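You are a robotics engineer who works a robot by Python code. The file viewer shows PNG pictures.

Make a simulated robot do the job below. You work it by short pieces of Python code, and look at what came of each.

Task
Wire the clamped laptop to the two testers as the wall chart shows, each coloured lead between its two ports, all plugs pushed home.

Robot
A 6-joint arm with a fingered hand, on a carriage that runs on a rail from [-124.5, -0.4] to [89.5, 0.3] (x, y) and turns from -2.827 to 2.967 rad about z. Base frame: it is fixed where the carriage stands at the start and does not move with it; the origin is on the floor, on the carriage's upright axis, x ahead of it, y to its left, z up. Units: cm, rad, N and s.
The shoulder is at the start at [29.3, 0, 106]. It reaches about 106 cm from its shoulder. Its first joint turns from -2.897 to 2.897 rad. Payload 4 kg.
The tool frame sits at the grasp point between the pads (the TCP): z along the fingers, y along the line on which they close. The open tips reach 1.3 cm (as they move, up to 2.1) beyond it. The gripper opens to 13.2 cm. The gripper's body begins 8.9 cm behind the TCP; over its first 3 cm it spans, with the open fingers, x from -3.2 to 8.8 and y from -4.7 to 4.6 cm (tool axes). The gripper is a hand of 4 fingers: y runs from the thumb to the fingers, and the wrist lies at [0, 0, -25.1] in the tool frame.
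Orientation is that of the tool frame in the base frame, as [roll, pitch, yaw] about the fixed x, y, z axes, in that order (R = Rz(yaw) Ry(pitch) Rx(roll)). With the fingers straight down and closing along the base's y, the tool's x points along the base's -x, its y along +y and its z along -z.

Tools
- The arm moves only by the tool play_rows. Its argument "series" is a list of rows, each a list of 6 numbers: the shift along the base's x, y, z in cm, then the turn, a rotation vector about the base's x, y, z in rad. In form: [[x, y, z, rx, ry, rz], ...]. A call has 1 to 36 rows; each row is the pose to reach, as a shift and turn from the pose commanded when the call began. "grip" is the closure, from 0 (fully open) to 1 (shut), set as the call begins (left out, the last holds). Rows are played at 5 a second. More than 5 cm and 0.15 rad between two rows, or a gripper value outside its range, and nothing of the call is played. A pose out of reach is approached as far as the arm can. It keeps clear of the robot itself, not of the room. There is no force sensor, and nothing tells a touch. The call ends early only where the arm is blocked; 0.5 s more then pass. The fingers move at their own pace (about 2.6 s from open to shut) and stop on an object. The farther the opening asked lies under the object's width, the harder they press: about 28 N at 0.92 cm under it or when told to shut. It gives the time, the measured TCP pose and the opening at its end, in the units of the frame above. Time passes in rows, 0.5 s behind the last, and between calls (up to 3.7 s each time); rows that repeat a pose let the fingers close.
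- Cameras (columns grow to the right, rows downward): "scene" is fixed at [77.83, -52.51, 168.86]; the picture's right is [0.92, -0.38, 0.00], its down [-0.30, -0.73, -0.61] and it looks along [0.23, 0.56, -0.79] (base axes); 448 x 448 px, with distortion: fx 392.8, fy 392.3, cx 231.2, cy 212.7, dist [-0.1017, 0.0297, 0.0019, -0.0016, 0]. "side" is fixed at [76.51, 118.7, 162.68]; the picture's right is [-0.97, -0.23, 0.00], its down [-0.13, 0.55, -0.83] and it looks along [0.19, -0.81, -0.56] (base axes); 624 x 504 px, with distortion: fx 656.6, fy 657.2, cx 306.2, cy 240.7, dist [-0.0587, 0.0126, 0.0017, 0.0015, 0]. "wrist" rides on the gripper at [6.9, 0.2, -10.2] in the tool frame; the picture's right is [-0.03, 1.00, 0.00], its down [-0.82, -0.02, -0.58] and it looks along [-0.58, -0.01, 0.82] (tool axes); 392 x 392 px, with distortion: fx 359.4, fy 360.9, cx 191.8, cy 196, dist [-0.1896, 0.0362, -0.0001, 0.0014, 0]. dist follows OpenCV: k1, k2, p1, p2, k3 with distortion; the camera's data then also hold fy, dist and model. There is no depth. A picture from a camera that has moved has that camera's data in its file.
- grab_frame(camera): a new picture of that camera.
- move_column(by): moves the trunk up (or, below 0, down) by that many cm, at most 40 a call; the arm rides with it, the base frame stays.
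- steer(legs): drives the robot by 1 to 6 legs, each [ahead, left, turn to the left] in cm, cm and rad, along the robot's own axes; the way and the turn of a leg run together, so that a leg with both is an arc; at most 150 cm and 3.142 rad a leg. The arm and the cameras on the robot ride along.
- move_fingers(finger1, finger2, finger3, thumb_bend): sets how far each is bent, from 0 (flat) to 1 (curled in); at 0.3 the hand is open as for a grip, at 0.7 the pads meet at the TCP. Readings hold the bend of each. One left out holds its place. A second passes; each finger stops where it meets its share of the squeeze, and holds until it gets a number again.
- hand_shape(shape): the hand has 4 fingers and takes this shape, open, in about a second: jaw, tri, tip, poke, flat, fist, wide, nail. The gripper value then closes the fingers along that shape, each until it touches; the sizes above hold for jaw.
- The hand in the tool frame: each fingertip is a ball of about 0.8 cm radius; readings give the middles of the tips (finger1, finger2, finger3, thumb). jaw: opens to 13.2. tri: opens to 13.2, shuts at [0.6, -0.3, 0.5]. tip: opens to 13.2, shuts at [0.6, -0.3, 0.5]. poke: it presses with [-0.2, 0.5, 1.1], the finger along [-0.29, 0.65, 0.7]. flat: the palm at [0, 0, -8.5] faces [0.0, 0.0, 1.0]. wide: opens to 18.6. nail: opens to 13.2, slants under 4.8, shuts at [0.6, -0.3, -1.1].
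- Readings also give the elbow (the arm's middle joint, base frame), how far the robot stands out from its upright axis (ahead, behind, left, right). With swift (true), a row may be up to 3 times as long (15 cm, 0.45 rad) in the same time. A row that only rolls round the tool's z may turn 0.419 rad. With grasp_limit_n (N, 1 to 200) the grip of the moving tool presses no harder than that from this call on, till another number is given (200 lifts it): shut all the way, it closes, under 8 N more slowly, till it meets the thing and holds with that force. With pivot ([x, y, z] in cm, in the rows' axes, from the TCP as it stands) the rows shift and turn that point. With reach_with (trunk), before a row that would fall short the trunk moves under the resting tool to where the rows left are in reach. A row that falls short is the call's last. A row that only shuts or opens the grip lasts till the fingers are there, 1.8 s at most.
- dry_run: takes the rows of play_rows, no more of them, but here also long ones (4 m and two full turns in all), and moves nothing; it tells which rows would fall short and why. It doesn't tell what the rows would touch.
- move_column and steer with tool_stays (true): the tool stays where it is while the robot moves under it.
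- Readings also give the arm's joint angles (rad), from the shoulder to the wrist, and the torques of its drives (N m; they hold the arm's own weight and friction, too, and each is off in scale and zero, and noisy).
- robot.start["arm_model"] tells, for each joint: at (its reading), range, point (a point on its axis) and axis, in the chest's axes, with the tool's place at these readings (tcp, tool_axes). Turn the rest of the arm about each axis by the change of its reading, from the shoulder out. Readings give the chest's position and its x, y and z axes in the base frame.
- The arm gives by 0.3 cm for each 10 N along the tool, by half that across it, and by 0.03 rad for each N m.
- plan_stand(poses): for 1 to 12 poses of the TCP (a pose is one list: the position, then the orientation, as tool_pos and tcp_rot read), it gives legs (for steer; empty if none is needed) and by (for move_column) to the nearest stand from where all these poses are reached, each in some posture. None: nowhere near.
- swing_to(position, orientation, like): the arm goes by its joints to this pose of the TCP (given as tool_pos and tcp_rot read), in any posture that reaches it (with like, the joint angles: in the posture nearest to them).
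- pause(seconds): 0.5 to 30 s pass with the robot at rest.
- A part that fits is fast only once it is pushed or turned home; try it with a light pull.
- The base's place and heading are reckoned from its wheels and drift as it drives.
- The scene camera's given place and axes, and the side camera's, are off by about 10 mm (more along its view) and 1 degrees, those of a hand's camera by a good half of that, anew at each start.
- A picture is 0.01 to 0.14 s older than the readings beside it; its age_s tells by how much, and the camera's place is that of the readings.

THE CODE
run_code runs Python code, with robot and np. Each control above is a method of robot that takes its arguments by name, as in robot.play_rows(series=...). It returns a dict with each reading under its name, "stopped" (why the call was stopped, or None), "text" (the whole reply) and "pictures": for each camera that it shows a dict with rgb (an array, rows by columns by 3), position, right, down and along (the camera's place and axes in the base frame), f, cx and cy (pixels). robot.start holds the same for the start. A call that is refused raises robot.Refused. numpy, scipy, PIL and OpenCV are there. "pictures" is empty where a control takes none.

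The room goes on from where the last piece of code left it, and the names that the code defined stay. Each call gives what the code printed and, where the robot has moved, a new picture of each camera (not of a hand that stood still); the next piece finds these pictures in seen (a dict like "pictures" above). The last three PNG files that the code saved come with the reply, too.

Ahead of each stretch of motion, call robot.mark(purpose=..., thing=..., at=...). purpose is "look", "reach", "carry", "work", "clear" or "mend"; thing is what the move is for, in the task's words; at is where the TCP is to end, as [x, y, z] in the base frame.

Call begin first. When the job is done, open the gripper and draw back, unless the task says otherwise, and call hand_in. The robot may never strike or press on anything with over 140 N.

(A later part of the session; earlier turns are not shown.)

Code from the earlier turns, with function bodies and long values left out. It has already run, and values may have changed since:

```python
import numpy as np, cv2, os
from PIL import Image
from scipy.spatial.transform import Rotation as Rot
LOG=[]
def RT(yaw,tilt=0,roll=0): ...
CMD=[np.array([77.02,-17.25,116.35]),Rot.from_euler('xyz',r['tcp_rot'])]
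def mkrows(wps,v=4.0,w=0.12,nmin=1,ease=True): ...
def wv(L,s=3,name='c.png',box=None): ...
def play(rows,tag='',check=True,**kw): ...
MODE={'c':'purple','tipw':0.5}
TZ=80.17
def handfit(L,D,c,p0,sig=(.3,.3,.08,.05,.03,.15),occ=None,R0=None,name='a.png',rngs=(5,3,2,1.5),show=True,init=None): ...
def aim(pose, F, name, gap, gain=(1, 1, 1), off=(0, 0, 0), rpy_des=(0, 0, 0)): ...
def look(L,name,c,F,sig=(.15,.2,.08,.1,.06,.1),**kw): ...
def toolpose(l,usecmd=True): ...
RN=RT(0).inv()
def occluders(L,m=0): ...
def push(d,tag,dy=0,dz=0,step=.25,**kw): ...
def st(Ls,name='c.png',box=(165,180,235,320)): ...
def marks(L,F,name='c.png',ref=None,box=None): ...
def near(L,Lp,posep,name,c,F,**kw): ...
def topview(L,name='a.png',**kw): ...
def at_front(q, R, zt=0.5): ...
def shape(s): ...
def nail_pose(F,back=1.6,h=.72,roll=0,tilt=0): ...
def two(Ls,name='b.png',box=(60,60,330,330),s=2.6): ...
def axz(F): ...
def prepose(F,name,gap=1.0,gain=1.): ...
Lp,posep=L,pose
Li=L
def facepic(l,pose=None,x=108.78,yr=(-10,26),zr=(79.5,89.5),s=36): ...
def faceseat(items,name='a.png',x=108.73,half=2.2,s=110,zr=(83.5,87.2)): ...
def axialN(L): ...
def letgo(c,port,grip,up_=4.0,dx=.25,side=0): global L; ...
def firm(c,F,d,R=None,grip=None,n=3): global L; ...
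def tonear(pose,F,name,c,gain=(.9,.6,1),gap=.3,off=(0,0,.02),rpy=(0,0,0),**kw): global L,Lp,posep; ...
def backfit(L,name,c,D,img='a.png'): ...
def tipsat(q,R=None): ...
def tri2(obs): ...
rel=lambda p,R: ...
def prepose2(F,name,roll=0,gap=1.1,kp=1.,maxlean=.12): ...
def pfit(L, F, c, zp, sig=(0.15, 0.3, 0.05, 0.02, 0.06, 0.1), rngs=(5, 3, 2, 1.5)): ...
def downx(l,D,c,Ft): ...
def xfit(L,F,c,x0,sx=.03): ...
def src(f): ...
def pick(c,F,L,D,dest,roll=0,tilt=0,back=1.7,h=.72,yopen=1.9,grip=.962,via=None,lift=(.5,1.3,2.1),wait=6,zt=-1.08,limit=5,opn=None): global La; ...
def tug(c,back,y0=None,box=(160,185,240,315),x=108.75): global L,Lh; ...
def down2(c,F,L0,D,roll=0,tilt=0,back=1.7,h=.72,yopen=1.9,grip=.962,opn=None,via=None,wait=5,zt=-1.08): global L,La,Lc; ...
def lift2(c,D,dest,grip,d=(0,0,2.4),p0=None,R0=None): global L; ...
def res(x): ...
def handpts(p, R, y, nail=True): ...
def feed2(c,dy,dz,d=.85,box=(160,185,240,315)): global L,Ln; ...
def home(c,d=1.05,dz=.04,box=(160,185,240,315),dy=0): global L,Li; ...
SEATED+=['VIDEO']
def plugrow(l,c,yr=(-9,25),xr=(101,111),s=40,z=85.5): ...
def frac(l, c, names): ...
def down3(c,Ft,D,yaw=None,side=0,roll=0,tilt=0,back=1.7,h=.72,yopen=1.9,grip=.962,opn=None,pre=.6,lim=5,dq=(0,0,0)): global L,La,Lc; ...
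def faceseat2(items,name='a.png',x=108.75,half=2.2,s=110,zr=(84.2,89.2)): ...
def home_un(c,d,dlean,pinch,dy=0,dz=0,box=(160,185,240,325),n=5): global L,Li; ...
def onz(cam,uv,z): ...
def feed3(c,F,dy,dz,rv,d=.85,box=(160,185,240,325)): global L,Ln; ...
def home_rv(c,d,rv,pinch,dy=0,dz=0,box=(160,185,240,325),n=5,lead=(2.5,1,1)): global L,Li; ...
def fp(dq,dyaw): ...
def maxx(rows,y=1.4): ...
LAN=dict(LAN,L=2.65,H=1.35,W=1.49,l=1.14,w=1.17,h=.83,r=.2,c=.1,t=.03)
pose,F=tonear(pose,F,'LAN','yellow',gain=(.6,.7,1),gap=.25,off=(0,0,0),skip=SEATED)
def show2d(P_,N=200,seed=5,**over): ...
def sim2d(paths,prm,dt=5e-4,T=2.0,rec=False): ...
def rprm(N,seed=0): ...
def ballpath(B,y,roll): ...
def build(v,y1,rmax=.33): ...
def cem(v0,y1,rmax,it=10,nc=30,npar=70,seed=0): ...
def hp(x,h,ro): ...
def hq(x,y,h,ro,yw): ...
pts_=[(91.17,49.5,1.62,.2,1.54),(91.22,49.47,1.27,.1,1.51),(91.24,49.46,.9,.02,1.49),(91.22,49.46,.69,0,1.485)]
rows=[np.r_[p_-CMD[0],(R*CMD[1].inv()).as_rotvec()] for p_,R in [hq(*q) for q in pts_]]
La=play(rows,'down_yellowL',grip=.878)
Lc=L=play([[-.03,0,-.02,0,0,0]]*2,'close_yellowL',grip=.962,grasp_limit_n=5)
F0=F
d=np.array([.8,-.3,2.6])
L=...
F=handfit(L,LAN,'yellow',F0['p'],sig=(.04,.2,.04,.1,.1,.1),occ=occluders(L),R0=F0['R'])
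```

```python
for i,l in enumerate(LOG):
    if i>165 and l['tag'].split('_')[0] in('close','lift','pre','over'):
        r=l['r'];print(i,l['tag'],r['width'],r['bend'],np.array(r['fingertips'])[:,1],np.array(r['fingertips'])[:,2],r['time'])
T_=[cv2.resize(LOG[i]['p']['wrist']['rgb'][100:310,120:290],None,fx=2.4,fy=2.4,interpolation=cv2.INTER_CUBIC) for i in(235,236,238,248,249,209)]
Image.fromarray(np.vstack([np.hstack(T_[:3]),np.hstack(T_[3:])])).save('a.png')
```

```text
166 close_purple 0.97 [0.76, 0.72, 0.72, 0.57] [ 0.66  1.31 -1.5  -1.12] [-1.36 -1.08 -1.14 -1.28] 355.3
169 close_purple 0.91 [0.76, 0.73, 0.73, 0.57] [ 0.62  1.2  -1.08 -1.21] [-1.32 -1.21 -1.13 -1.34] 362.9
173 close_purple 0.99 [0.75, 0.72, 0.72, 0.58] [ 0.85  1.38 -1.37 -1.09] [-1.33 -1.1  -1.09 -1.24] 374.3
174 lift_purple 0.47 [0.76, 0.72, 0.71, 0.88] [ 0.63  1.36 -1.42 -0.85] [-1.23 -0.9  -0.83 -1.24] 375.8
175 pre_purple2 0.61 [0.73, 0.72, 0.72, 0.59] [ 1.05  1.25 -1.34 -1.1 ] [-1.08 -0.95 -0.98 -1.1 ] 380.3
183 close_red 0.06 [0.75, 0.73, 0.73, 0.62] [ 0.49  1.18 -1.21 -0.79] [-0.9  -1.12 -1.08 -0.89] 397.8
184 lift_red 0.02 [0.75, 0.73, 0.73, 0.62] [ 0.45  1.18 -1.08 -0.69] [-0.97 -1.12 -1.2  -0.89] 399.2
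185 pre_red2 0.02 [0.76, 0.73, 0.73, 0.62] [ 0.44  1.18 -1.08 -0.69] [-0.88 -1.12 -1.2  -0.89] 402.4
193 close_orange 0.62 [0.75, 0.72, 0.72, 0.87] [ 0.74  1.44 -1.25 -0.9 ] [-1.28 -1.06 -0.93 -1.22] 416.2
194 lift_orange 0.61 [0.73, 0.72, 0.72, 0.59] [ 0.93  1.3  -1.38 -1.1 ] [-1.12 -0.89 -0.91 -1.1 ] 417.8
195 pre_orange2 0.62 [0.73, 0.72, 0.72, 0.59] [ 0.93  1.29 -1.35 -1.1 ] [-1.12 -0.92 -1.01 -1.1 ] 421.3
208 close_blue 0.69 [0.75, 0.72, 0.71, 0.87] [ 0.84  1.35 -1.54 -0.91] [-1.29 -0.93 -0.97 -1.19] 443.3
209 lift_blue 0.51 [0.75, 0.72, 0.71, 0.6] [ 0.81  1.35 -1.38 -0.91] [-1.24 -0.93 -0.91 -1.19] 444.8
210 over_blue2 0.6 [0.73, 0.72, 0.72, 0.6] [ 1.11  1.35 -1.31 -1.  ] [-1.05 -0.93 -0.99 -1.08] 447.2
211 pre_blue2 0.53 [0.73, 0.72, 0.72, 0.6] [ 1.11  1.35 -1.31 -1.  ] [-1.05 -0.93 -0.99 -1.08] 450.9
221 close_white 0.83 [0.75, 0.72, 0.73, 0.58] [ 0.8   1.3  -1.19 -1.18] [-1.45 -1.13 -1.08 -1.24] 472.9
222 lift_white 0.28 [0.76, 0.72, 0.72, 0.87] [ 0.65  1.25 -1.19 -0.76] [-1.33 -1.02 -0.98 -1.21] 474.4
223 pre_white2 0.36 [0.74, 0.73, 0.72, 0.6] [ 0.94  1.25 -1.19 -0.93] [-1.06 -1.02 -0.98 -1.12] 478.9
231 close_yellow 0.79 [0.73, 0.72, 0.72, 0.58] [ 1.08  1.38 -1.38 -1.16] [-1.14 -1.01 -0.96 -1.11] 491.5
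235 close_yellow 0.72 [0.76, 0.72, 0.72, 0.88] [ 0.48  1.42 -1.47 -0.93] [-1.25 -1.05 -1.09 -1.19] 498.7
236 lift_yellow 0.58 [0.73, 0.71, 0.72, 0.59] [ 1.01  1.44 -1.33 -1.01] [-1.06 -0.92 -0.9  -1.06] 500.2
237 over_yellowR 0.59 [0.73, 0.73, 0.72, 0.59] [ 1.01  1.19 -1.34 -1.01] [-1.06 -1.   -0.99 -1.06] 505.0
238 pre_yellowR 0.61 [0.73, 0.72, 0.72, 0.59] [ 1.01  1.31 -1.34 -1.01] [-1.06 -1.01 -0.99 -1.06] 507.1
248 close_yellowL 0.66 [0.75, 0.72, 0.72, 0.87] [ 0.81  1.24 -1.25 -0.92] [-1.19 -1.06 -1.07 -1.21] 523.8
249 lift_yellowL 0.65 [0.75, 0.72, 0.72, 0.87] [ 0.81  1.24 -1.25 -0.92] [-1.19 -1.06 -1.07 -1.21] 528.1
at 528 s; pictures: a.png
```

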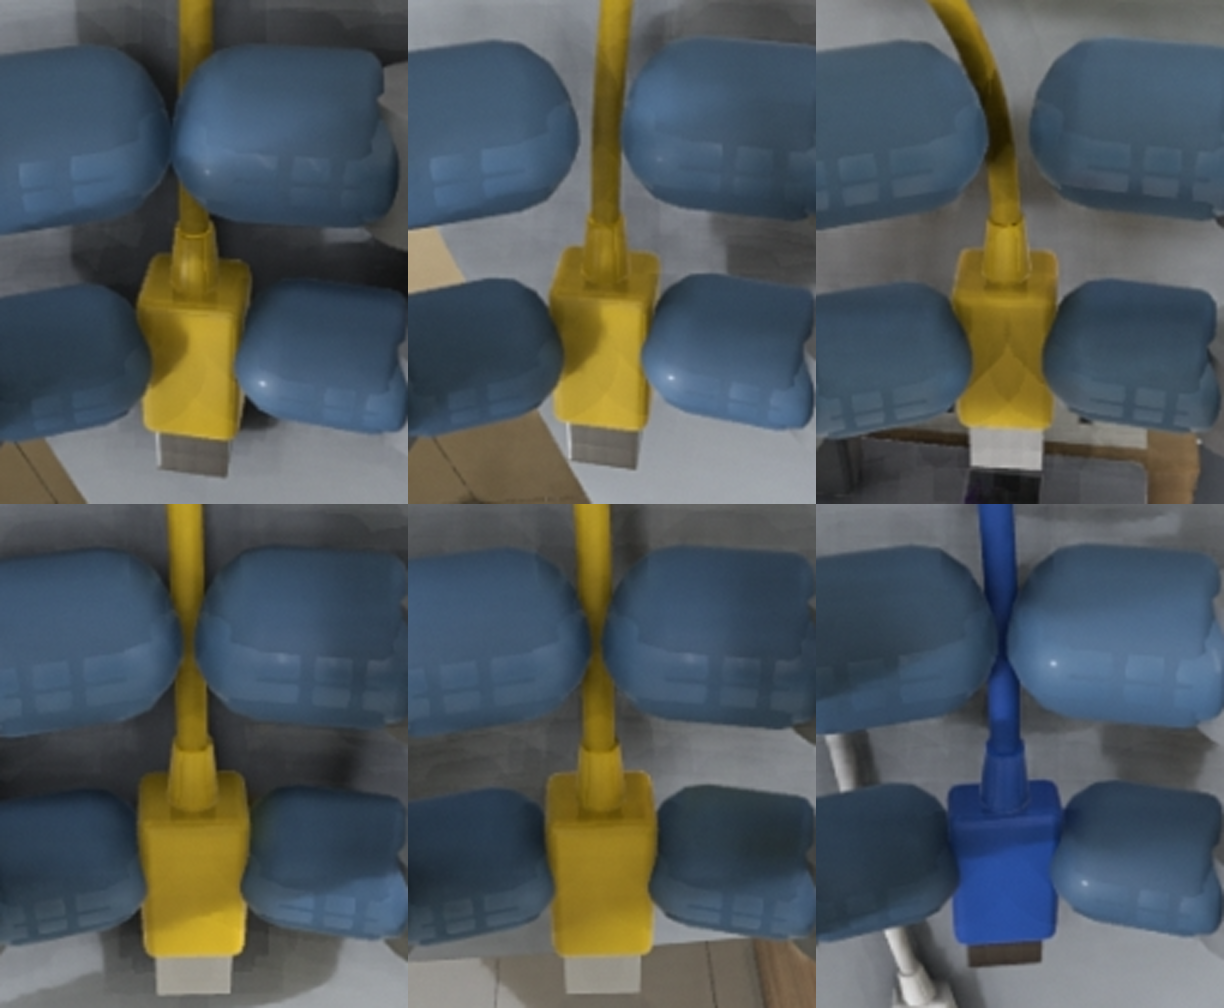

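```python
p1,R1=prepose2(F,'NET',roll=-.025,gap=1.2,maxlean=.03);print(p1,(R1*RT(0).inv()).as_euler('xyz'))
wps=[(np.array([96.0,45.6,84.2]),RT(.8)),(np.array([100.3,43.7,84.4]),RT(.17)),(p1,R1)]
rows=mkrows(wps,3.0,.13);print(len(rows),maxx(rows,1.25))
L=play(rows,'pre_yellowL');MODE['tipw']=.4
pose,F=look(L,'NET','yellow',F,sig=(.03,.2,.025,.1,.06,.1),skip=SEATED);wv(L,'b.png')
```

```text
[102.975  43.213  84.335] [-0.025  0.005 -0.011]
14 [ 97.1  97.8  98.5  99.2  99.9 100.5 101.  101.4 101.7 102.  102.5 103.2 104.2 104.9]
{'stopped': None, 'time': 531.4, 'tool_pos': [102.9, 43.27, 84.38], 'tcp_rot': [-3.121, -0.004, 3.132], 'width': 0.65, 'bend': [0.75, 0.72, 0.72, 0.87], 'fingertips': [[1.78, 0.81, -1.19], [-1.85, 1.24, -1.06], [-1.81, -1.25, -1.07], [1.79, -0.92, -1.21]], 'joint angles': [-0.709, 0.88, 0.0, 1.368, -0.017, 0.911, -0.841], 'joint torques': [-0.33, -25.95, -0.23, -11.07, -0.05, -0.09, -0.09]}
cmd [102.975  43.213  84.335] meas-cmd [-0.075  0.057  0.045] [0.004, -0.001, 0.002] log 250
in hand p [-3.383 -0.001 -1.021] rpy(level hand) [ 0.003  0.002 -0.   ] sd [0.02  0.011 0.017 0.024 0.011 0.008] rms 0.27
port fit: tool [102.954  43.308  84.382] shift [-0.014  0.061  0.014] sd [0.076 0.015 0.055] rot [-0. -0.  0.] dsize [-0.002 -0.   ] n 15 rms 0.12
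tip - port [-1.19   0.084  0.093] plug rpy [-0.018  0.006 -0.01 ] body front - face -2.33
Traceback (most recent call last):
  File "code315", line 5, in <module>
    pose,F=look(L,'NET','yellow',F,sig=(.03,.2,.025,.1,.06,.1),skip=SEATED);wv(L,'b.png')
                                                                            ~~^^^^^^^^^^^
  File "code5", line 45, in wv
    im=cv2.resize(im,None,fx=s,fy=s,interpolation=cv2.INTER_CUBIC)
cv2.error: OpenCV(4.12.0) :-1: error: (-5:Bad argument) in function 'resize'
> Overload resolution failed:
>  - Argument 'fx' can not be treated as a double
>  - Argument 'fx' can not be treated as a double
at 531 s; pictures: scene, wrist, side, a.png, b.png
```

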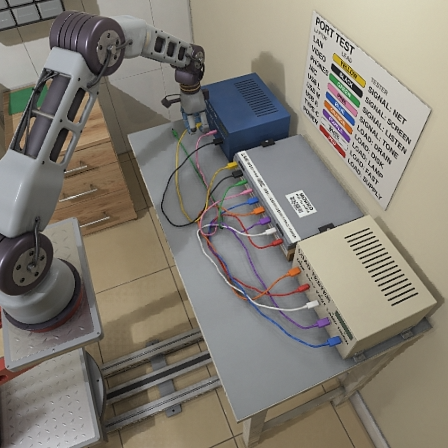

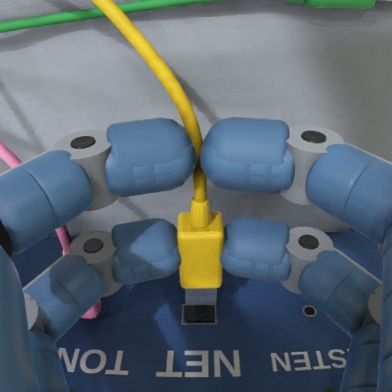

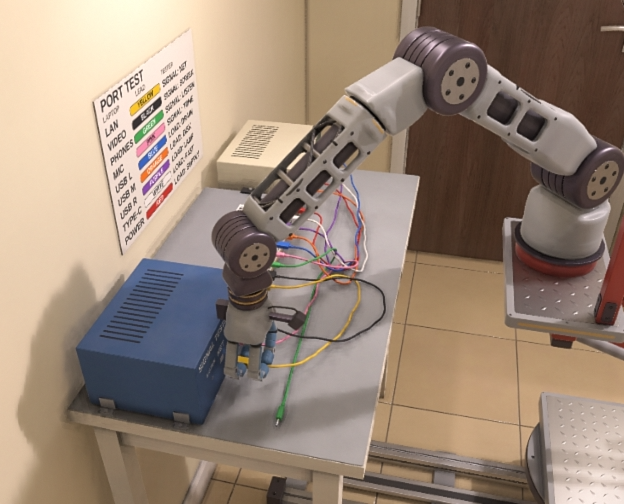

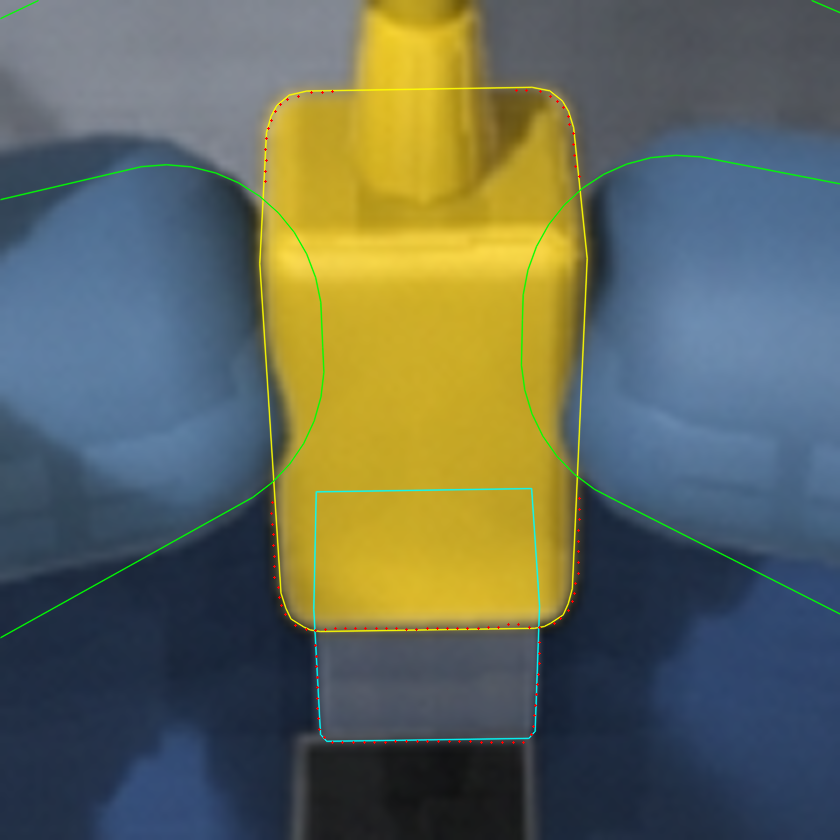

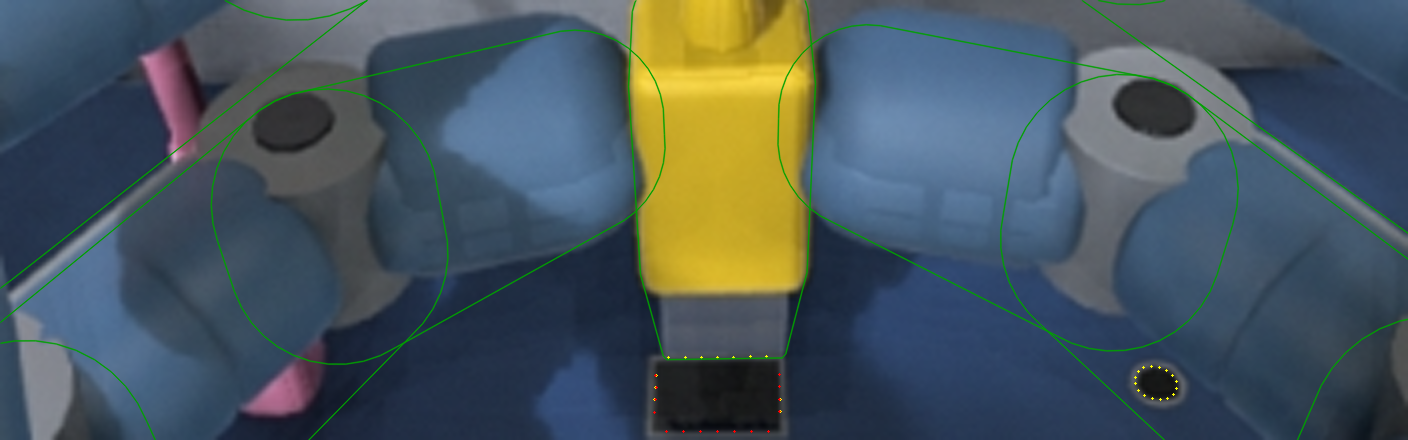

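```python
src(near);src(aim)
out=tonear(pose,F,'NET','yellow',gain=(.9,.6,1),gap=.28,off=(0,0,.02),rpy=(-.02,0,0),skip=SEATED)
st([Lp,L],box=(160,200,240,335))
```

```text
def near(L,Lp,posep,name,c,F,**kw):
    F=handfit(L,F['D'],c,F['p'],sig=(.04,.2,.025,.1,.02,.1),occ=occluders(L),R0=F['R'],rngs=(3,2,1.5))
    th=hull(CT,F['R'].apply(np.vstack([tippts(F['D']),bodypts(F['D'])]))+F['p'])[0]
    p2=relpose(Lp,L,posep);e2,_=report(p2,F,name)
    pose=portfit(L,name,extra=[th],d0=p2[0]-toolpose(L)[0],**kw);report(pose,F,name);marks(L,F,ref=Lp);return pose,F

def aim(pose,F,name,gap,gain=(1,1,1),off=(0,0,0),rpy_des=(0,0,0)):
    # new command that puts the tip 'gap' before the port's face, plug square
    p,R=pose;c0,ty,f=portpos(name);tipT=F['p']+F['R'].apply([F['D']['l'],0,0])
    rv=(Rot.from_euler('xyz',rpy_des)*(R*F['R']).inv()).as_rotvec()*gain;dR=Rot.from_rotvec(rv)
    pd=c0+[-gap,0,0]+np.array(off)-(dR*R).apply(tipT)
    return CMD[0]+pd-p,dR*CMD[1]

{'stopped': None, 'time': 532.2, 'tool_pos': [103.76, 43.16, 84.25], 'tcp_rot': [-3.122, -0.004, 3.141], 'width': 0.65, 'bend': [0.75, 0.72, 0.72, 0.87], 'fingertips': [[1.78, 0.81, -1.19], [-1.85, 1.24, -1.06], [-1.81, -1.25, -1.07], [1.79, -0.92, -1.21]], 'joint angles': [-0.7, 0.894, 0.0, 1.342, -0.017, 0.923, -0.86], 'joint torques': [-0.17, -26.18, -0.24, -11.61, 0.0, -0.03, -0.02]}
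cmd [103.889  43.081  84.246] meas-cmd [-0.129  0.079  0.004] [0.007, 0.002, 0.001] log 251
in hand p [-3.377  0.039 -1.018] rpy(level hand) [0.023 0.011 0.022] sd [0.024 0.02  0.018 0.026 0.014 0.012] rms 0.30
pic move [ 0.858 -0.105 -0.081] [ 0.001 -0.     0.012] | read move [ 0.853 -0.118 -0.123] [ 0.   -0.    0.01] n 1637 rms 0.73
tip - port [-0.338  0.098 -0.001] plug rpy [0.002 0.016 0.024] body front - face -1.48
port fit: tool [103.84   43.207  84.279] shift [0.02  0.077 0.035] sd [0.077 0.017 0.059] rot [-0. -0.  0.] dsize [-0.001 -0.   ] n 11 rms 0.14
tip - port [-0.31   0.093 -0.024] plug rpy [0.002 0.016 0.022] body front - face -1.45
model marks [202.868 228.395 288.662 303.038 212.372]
at 532 s; pictures: scene, wrist, side, a.png, b.png, c.png
```

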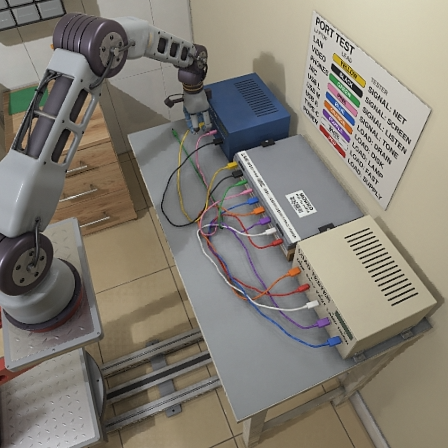

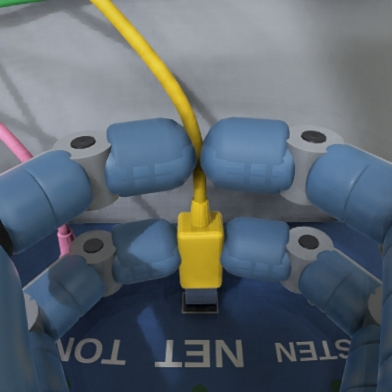

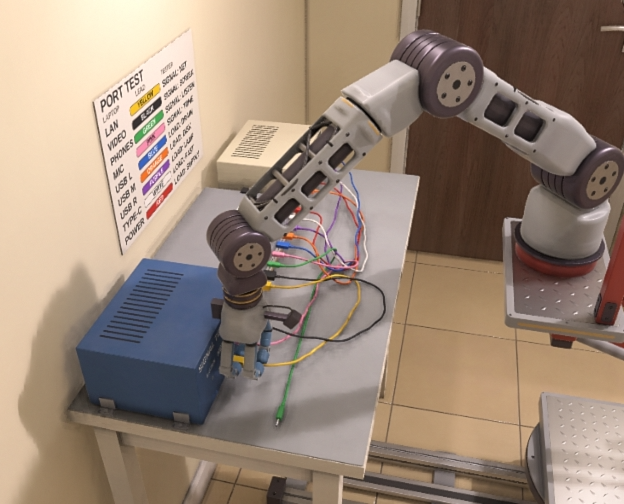

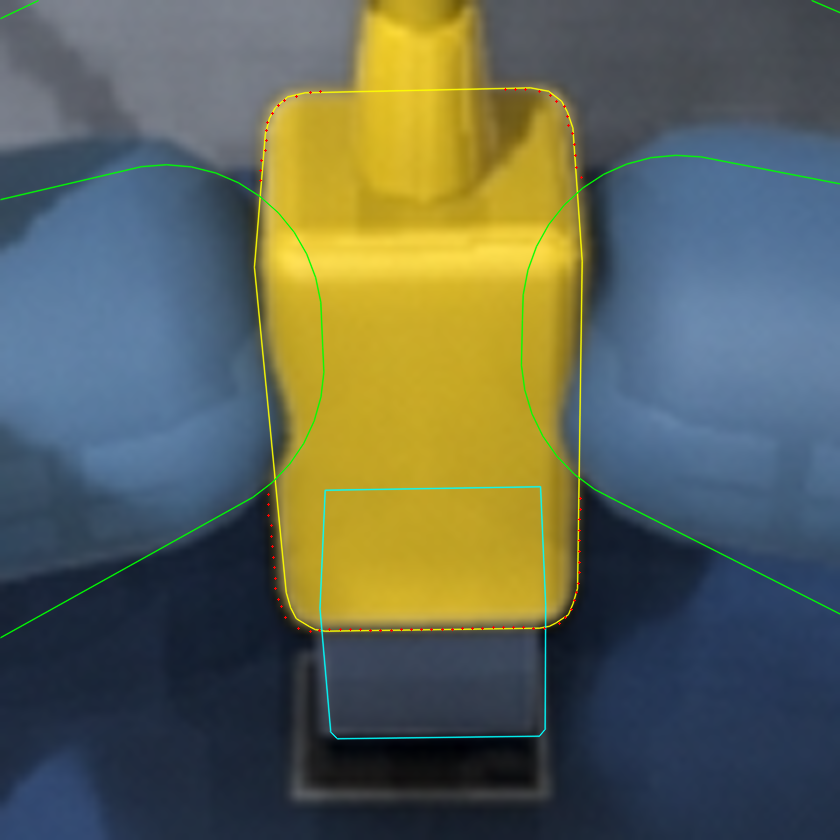

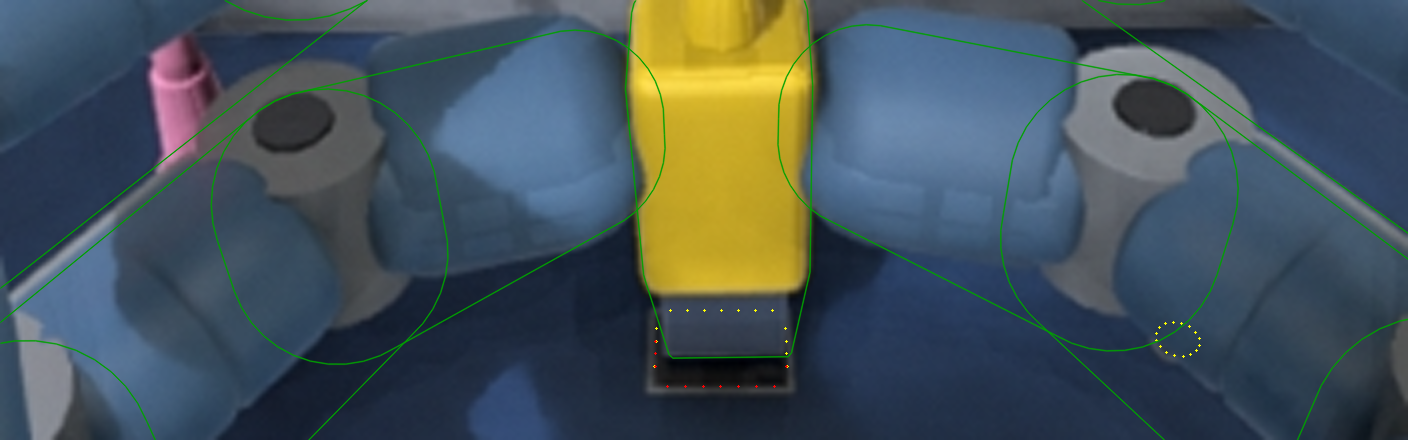

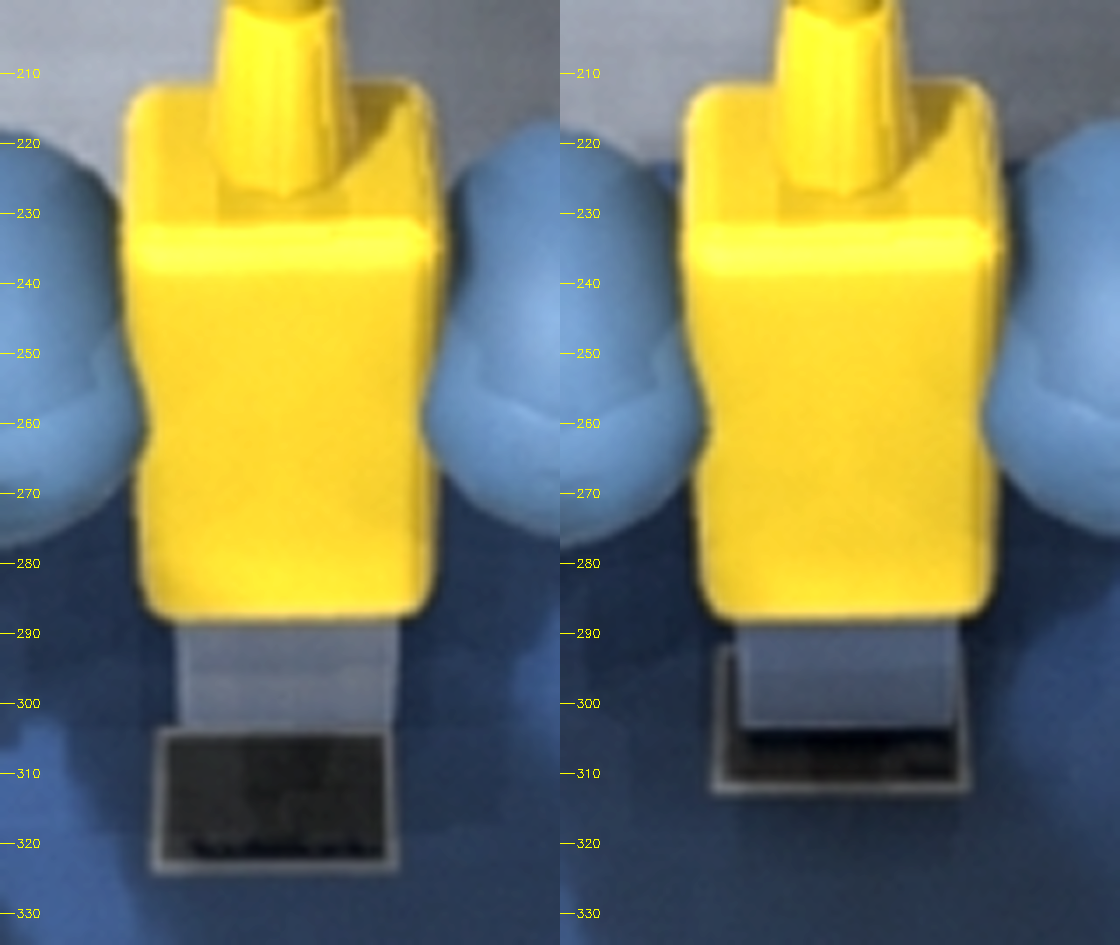

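```python
feed2('yellowL',-.05,.03,d=.85,box=(160,200,240,335))
```

```text
{'stopped': None, 'time': 533.7, 'tool_pos': [104.54, 43.18, 84.33], 'tcp_rot': [-3.12, 0.0, -3.141], 'width': 0.66, 'bend': [0.75, 0.72, 0.72, 0.87], 'fingertips': [[1.78, 0.81, -1.19], [-1.85, 1.24, -1.06], [-1.81, -1.25, -1.07], [1.79, -0.92, -1.21]], 'joint angles': [-0.693, 0.906, 0.0, 1.314, -0.021, 0.937, -0.866], 'joint torques': [2.08, -26.37, -0.15, -12.64, -0.55, -0.73, 0.02]}
cmd [104.739  43.031  84.296] meas-cmd [-0.199  0.149  0.034] [0.005, -0.002, 0.002] log 252
moved [0.802 0.011 0.108] N 2.8515625
at 534 s; pictures: scene, wrist, side, c.png
```

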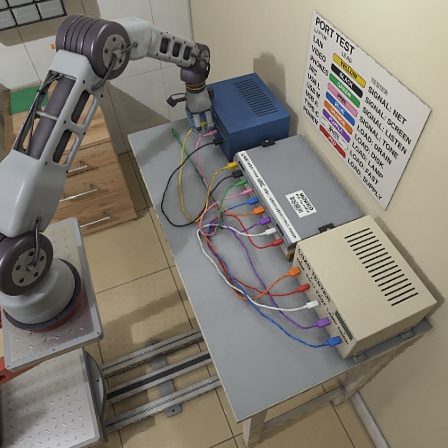

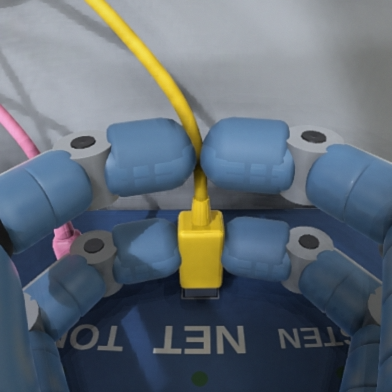

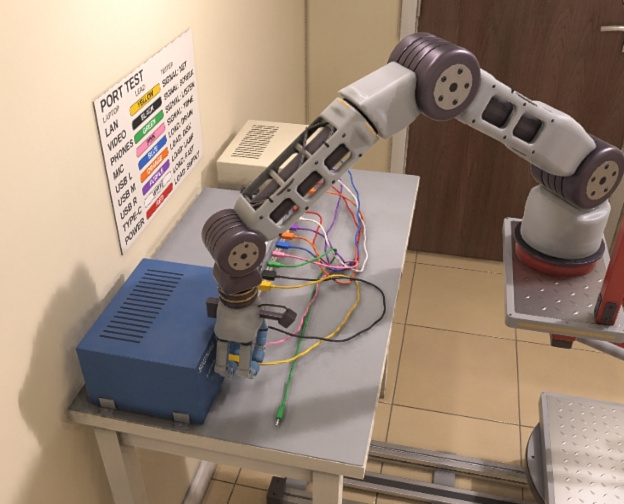

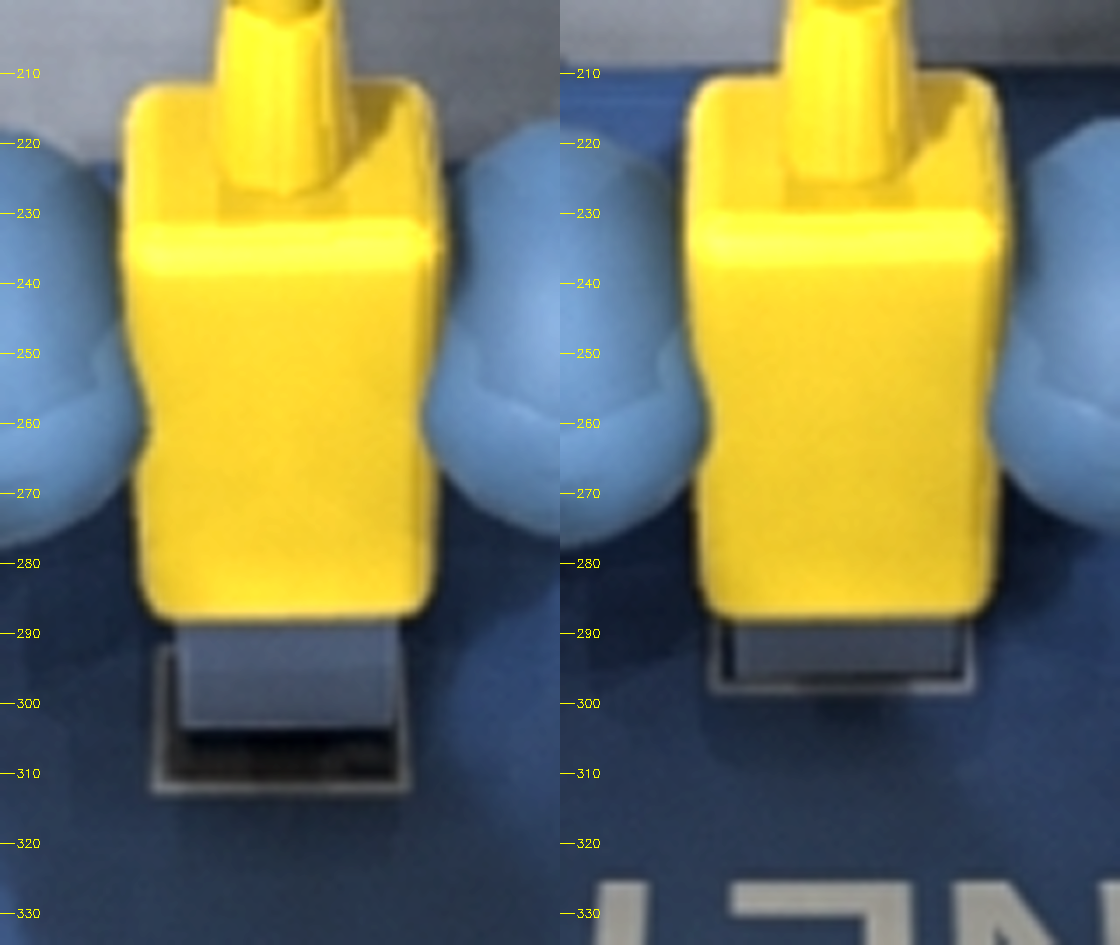

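```python
home('yellowL',d=1.12,dz=.03,dy=.07,box=(160,200,240,335));faceseat2([(Li,43.2),(L,43.2)],name='b.png',x=108.67,zr=(84,90))
```

```text
{'stopped': None, 'time': 535.2, 'tool_pos': [105.68, 43.1, 84.44], 'tcp_rot': [-3.12, 0.0, 3.141], 'width': 0.56, 'bend': [0.75, 0.72, 0.72, 0.87], 'fingertips': [[1.78, 0.81, -1.19], [-1.86, 1.28, -1.05], [-1.77, -1.28, -1.08], [1.79, -0.8, -1.19]], 'joint angles': [-0.684, 0.925, 0.0, 1.272, -0.021, 0.962, -0.873], 'joint torques': [2.72, -26.3, -0.17, -14.6, -0.57, -0.94, -0.1]}
cmd [105.859  43.101  84.326] meas-cmd [-0.179 -0.001  0.114] [0.005, -0.002, 0.001] log 253
moved [1.094 0.018 0.047] N 3.6718749999999996
at 535 s; pictures: scene, wrist, side, c.png, b.png
```

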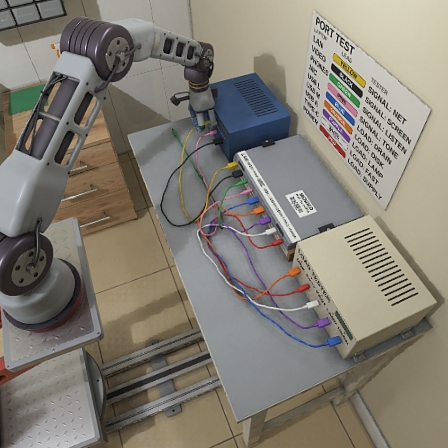

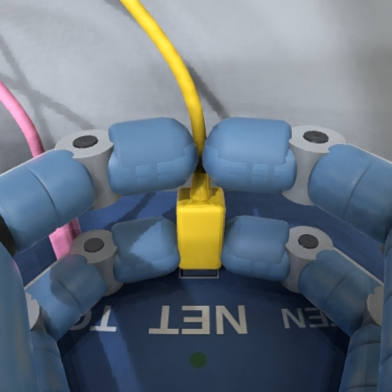

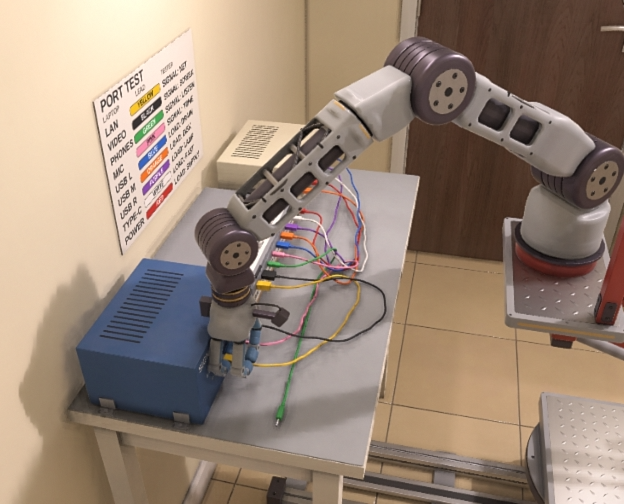

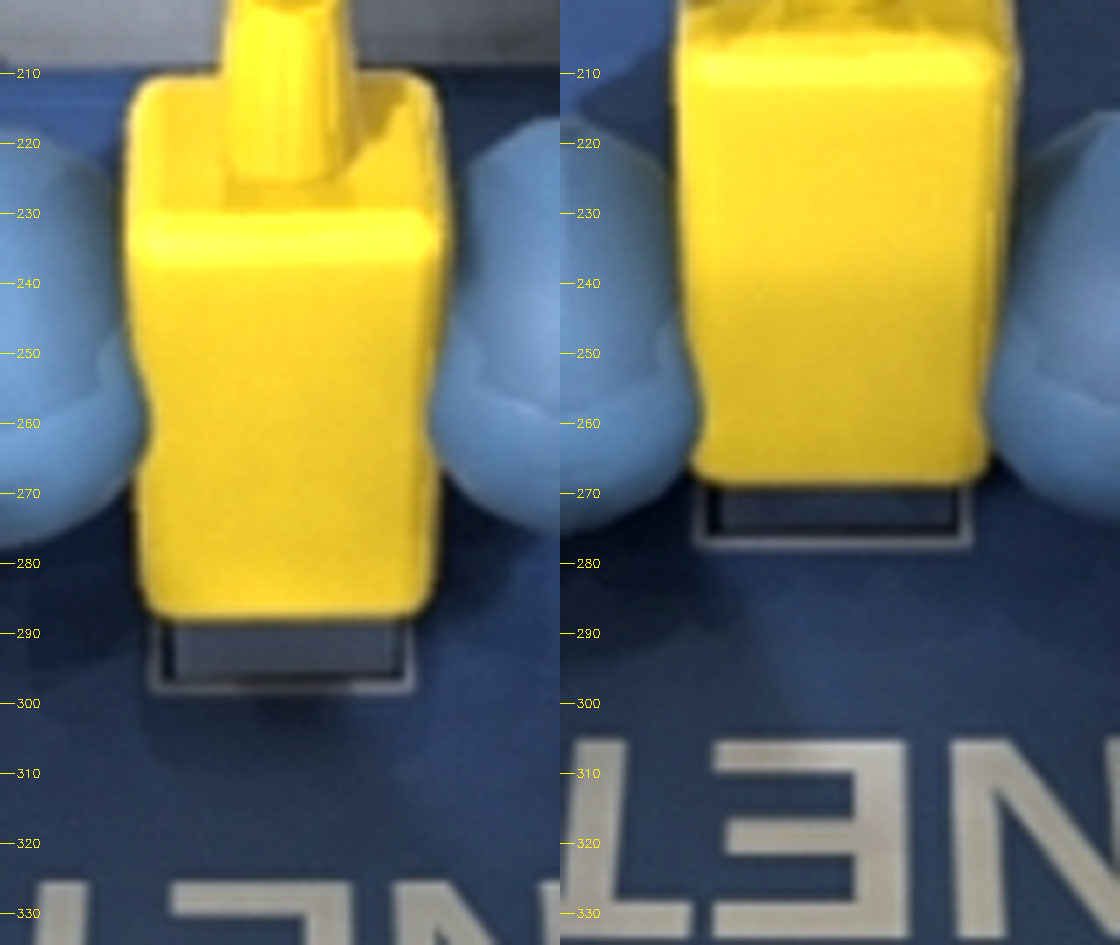

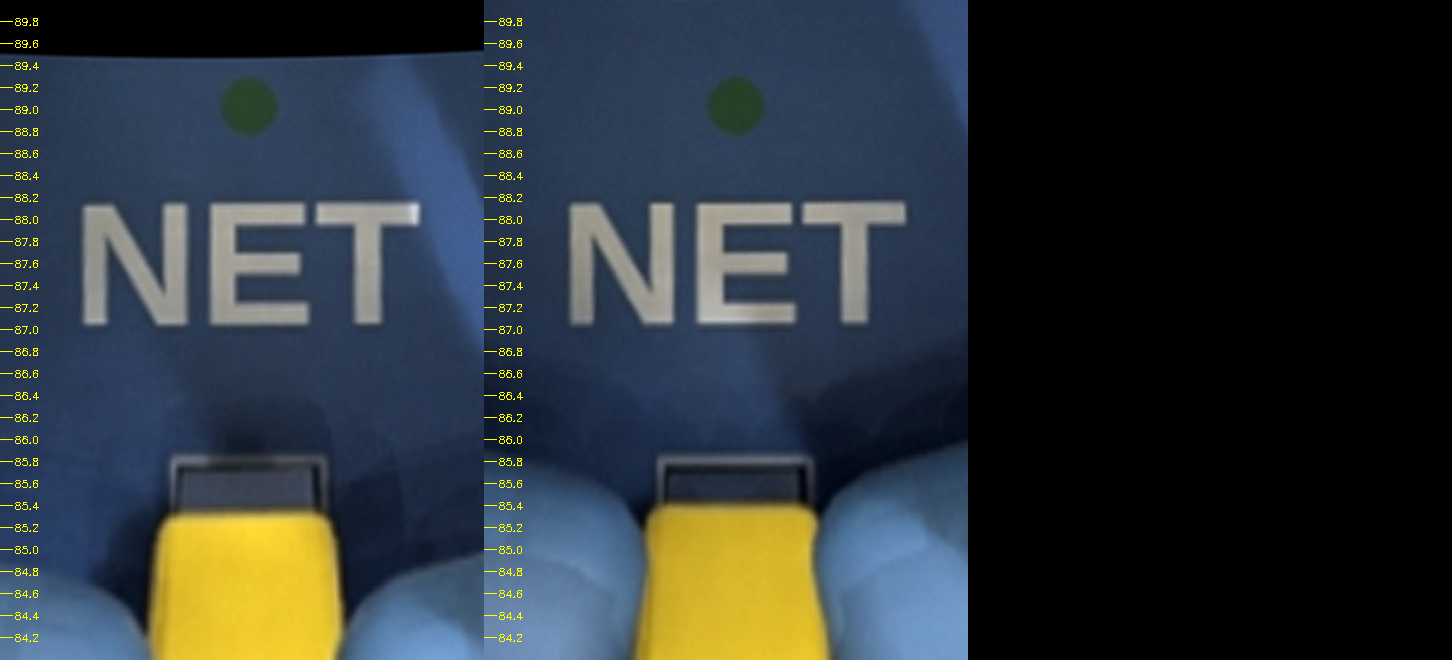

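```python
robot.mark(purpose='mend',thing='yellow plug in NET: regrip after it slipped in the fingers',at=[104.6,43.15,84.28])
Lq=L;L=play([[-.1,0,0,0,0,0],[-.15,.03,0,0,0,0],[-.6,.05,-.03,0,0,0],[-1.3,.05,-.08,0,0,0]],'regrip_yellowL',grip=.882,grasp_limit_n=200)
st([Lq,L],box=(160,180,240,315));faceseat2([(Lq,43.2),(L,43.2)],name='b.png',x=108.67,zr=(84,90))
MODE['tipw']=.05
F=handfit(L,LAN,'yellow',[-3.5,0,-1.0],sig=(.2,.2,.1,.1,.1,.1),occ=occluders(L),R0=RN)
```

```text
{'stopped': None, 'time': 536.6, 'tool_pos': [104.55, 43.21, 84.42], 'tcp_rot': [-3.118, 0.0, -3.139], 'width': 1.49, 'bend': [0.71, 0.71, 0.71, 0.56], 'fingertips': [[1.82, 1.58, -1.04], [-1.83, 1.64, -1.11], [-1.79, -1.67, -1.06], [1.79, -1.57, -1.0]], 'joint angles': [-0.695, 0.908, 0.0, 1.311, -0.021, 0.941, -0.866], 'joint torques': [0.18, -25.44, -0.33, -10.77, 0.1, 0.31, 0.04]}
cmd [104.559  43.151  84.246] meas-cmd [-0.009  0.059  0.174] [0.003, -0.002, 0.004] log 254
in hand p [-3.308 -0.114 -1.245] rpy(level hand) [ 0.015  0.004 -0.017] sd [0.04  0.013 0.026 0.013 0.02  0.006] rms 0.32
at 537 s; pictures: scene, wrist, side, c.png, b.png, a.png
```

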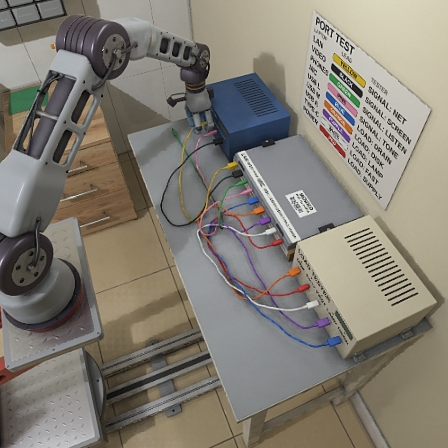

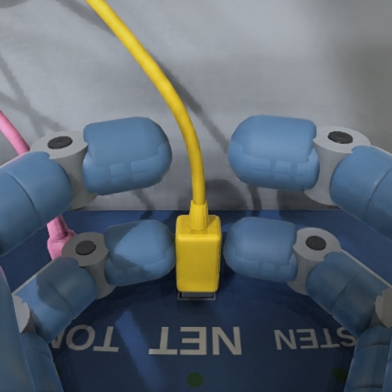

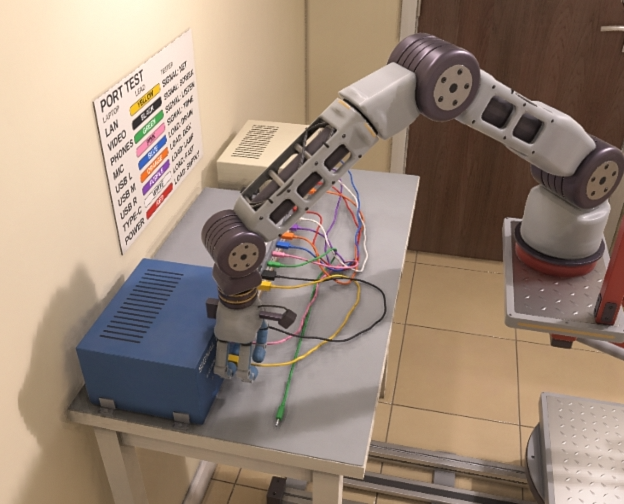

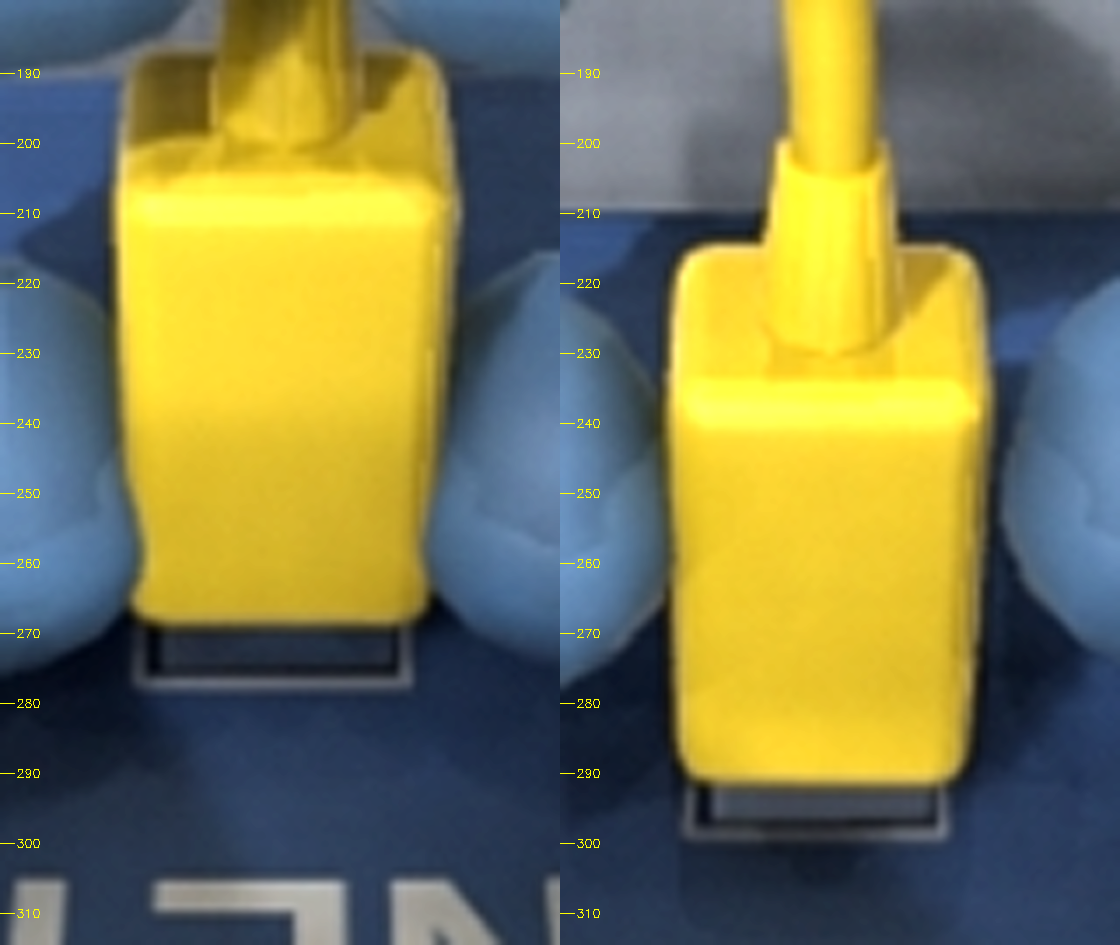

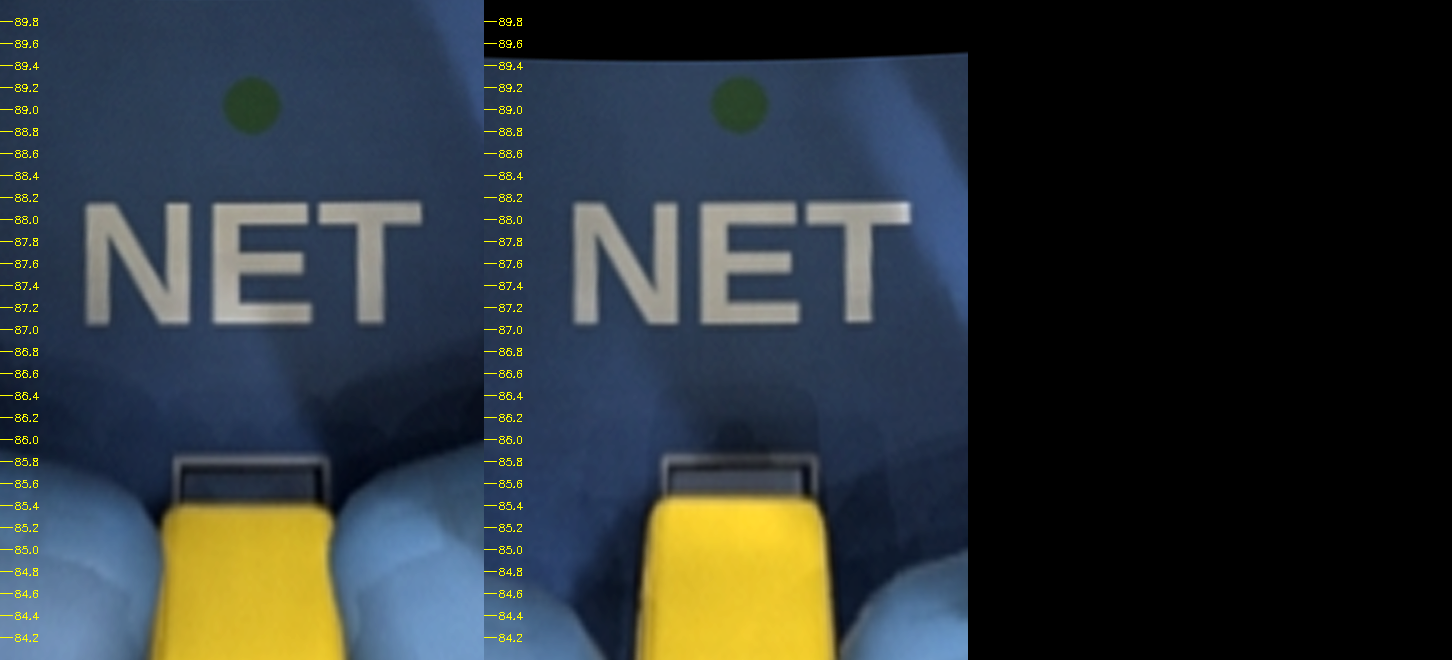

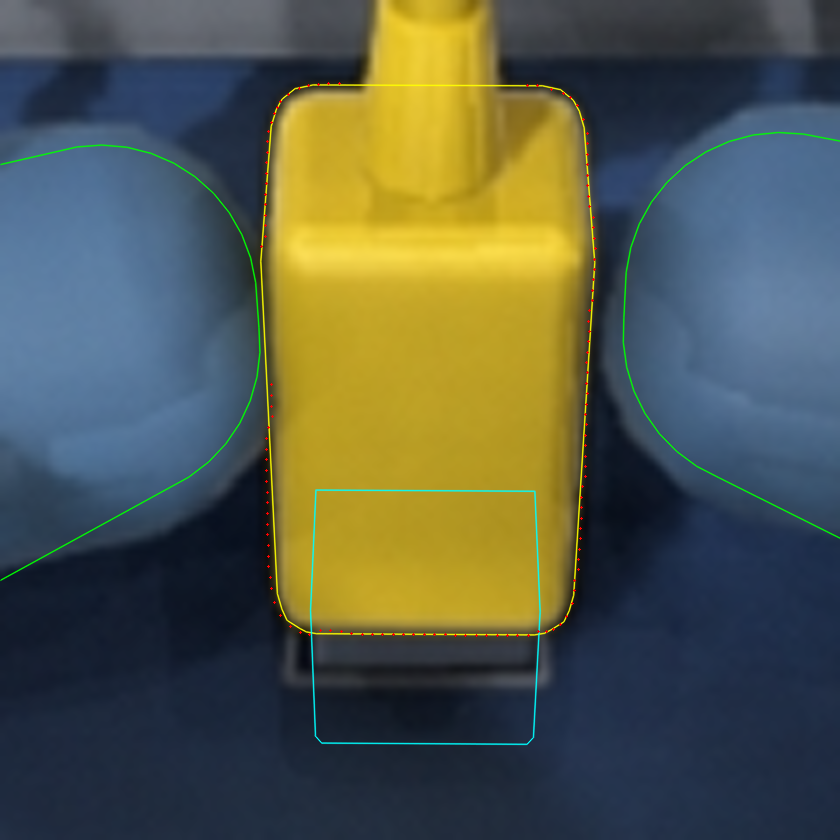

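```python
Lq=L;L=play([[0,-.08,-.02,0,0,0]]*3,'firm_yellowL',grip=.962,grasp_limit_n=200)
robot.mark(purpose='work',thing='yellow plug into NET',at=(CMD[0]+[.5,0,0]).tolist())
Li=L;L=push(1.0,'home_yellowL2',dz=.03,dy=0);st([Lq,Li,L],box=(165,190,235,315));print('moved',toolpose(L)[0]-toolpose(Li)[0],'N',axialN(L))
faceseat2([(Li,43.2),(L,43.2)],name='b.png',x=108.67,zr=(84,90))
```

```text
{'stopped': None, 'time': 538.3, 'tool_pos': [104.54, 43.19, 84.31], 'tcp_rot': [-3.12, 0.0, -3.141], 'width': 0.47, 'bend': [0.75, 0.72, 0.72, 0.86], 'fingertips': [[1.8, 0.69, -1.19], [-1.81, 1.36, -0.98], [-1.79, -1.35, -1.09], [1.9, -0.76, -1.1]], 'joint angles': [-0.695, 0.906, 0.0, 1.316, -0.019, 0.935, -0.866], 'joint torques': [-0.29, -25.25, 0.03, -9.97, 0.07, -0.04, 0.02]}
cmd [104.559  43.071  84.226] meas-cmd [-0.019  0.119  0.084] [0.005, -0.002, 0.002] log 255
{'stopped': None, 'time': 539.6, 'tool_pos': [105.27, 43.19, 84.37], 'tcp_rot': [-3.118, -0.001, -3.141], 'width': 0.56, 'bend': [0.73, 0.72, 0.72, 0.59], 'fingertips': [[1.83, 1.1, -1.01], [-1.81, 1.4, -0.91], [-1.81, -1.33, -0.87], [1.91, -1.09, -1.06]], 'joint angles': [-0.686, 0.92, 0.0, 1.286, -0.021, 0.955, -0.871], 'joint torques': [3.44, -26.17, -0.11, -14.35, -0.9, -1.02, 0.02]}
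cmd [105.559  43.071  84.256] meas-cmd [-0.289  0.119  0.114] [0.003, -0.001, 0.002] log 256
moved [ 0.813 -0.108  0.03 ] N 3.984375
at 540 s; pictures: scene, wrist, side, c.png, b.png
```

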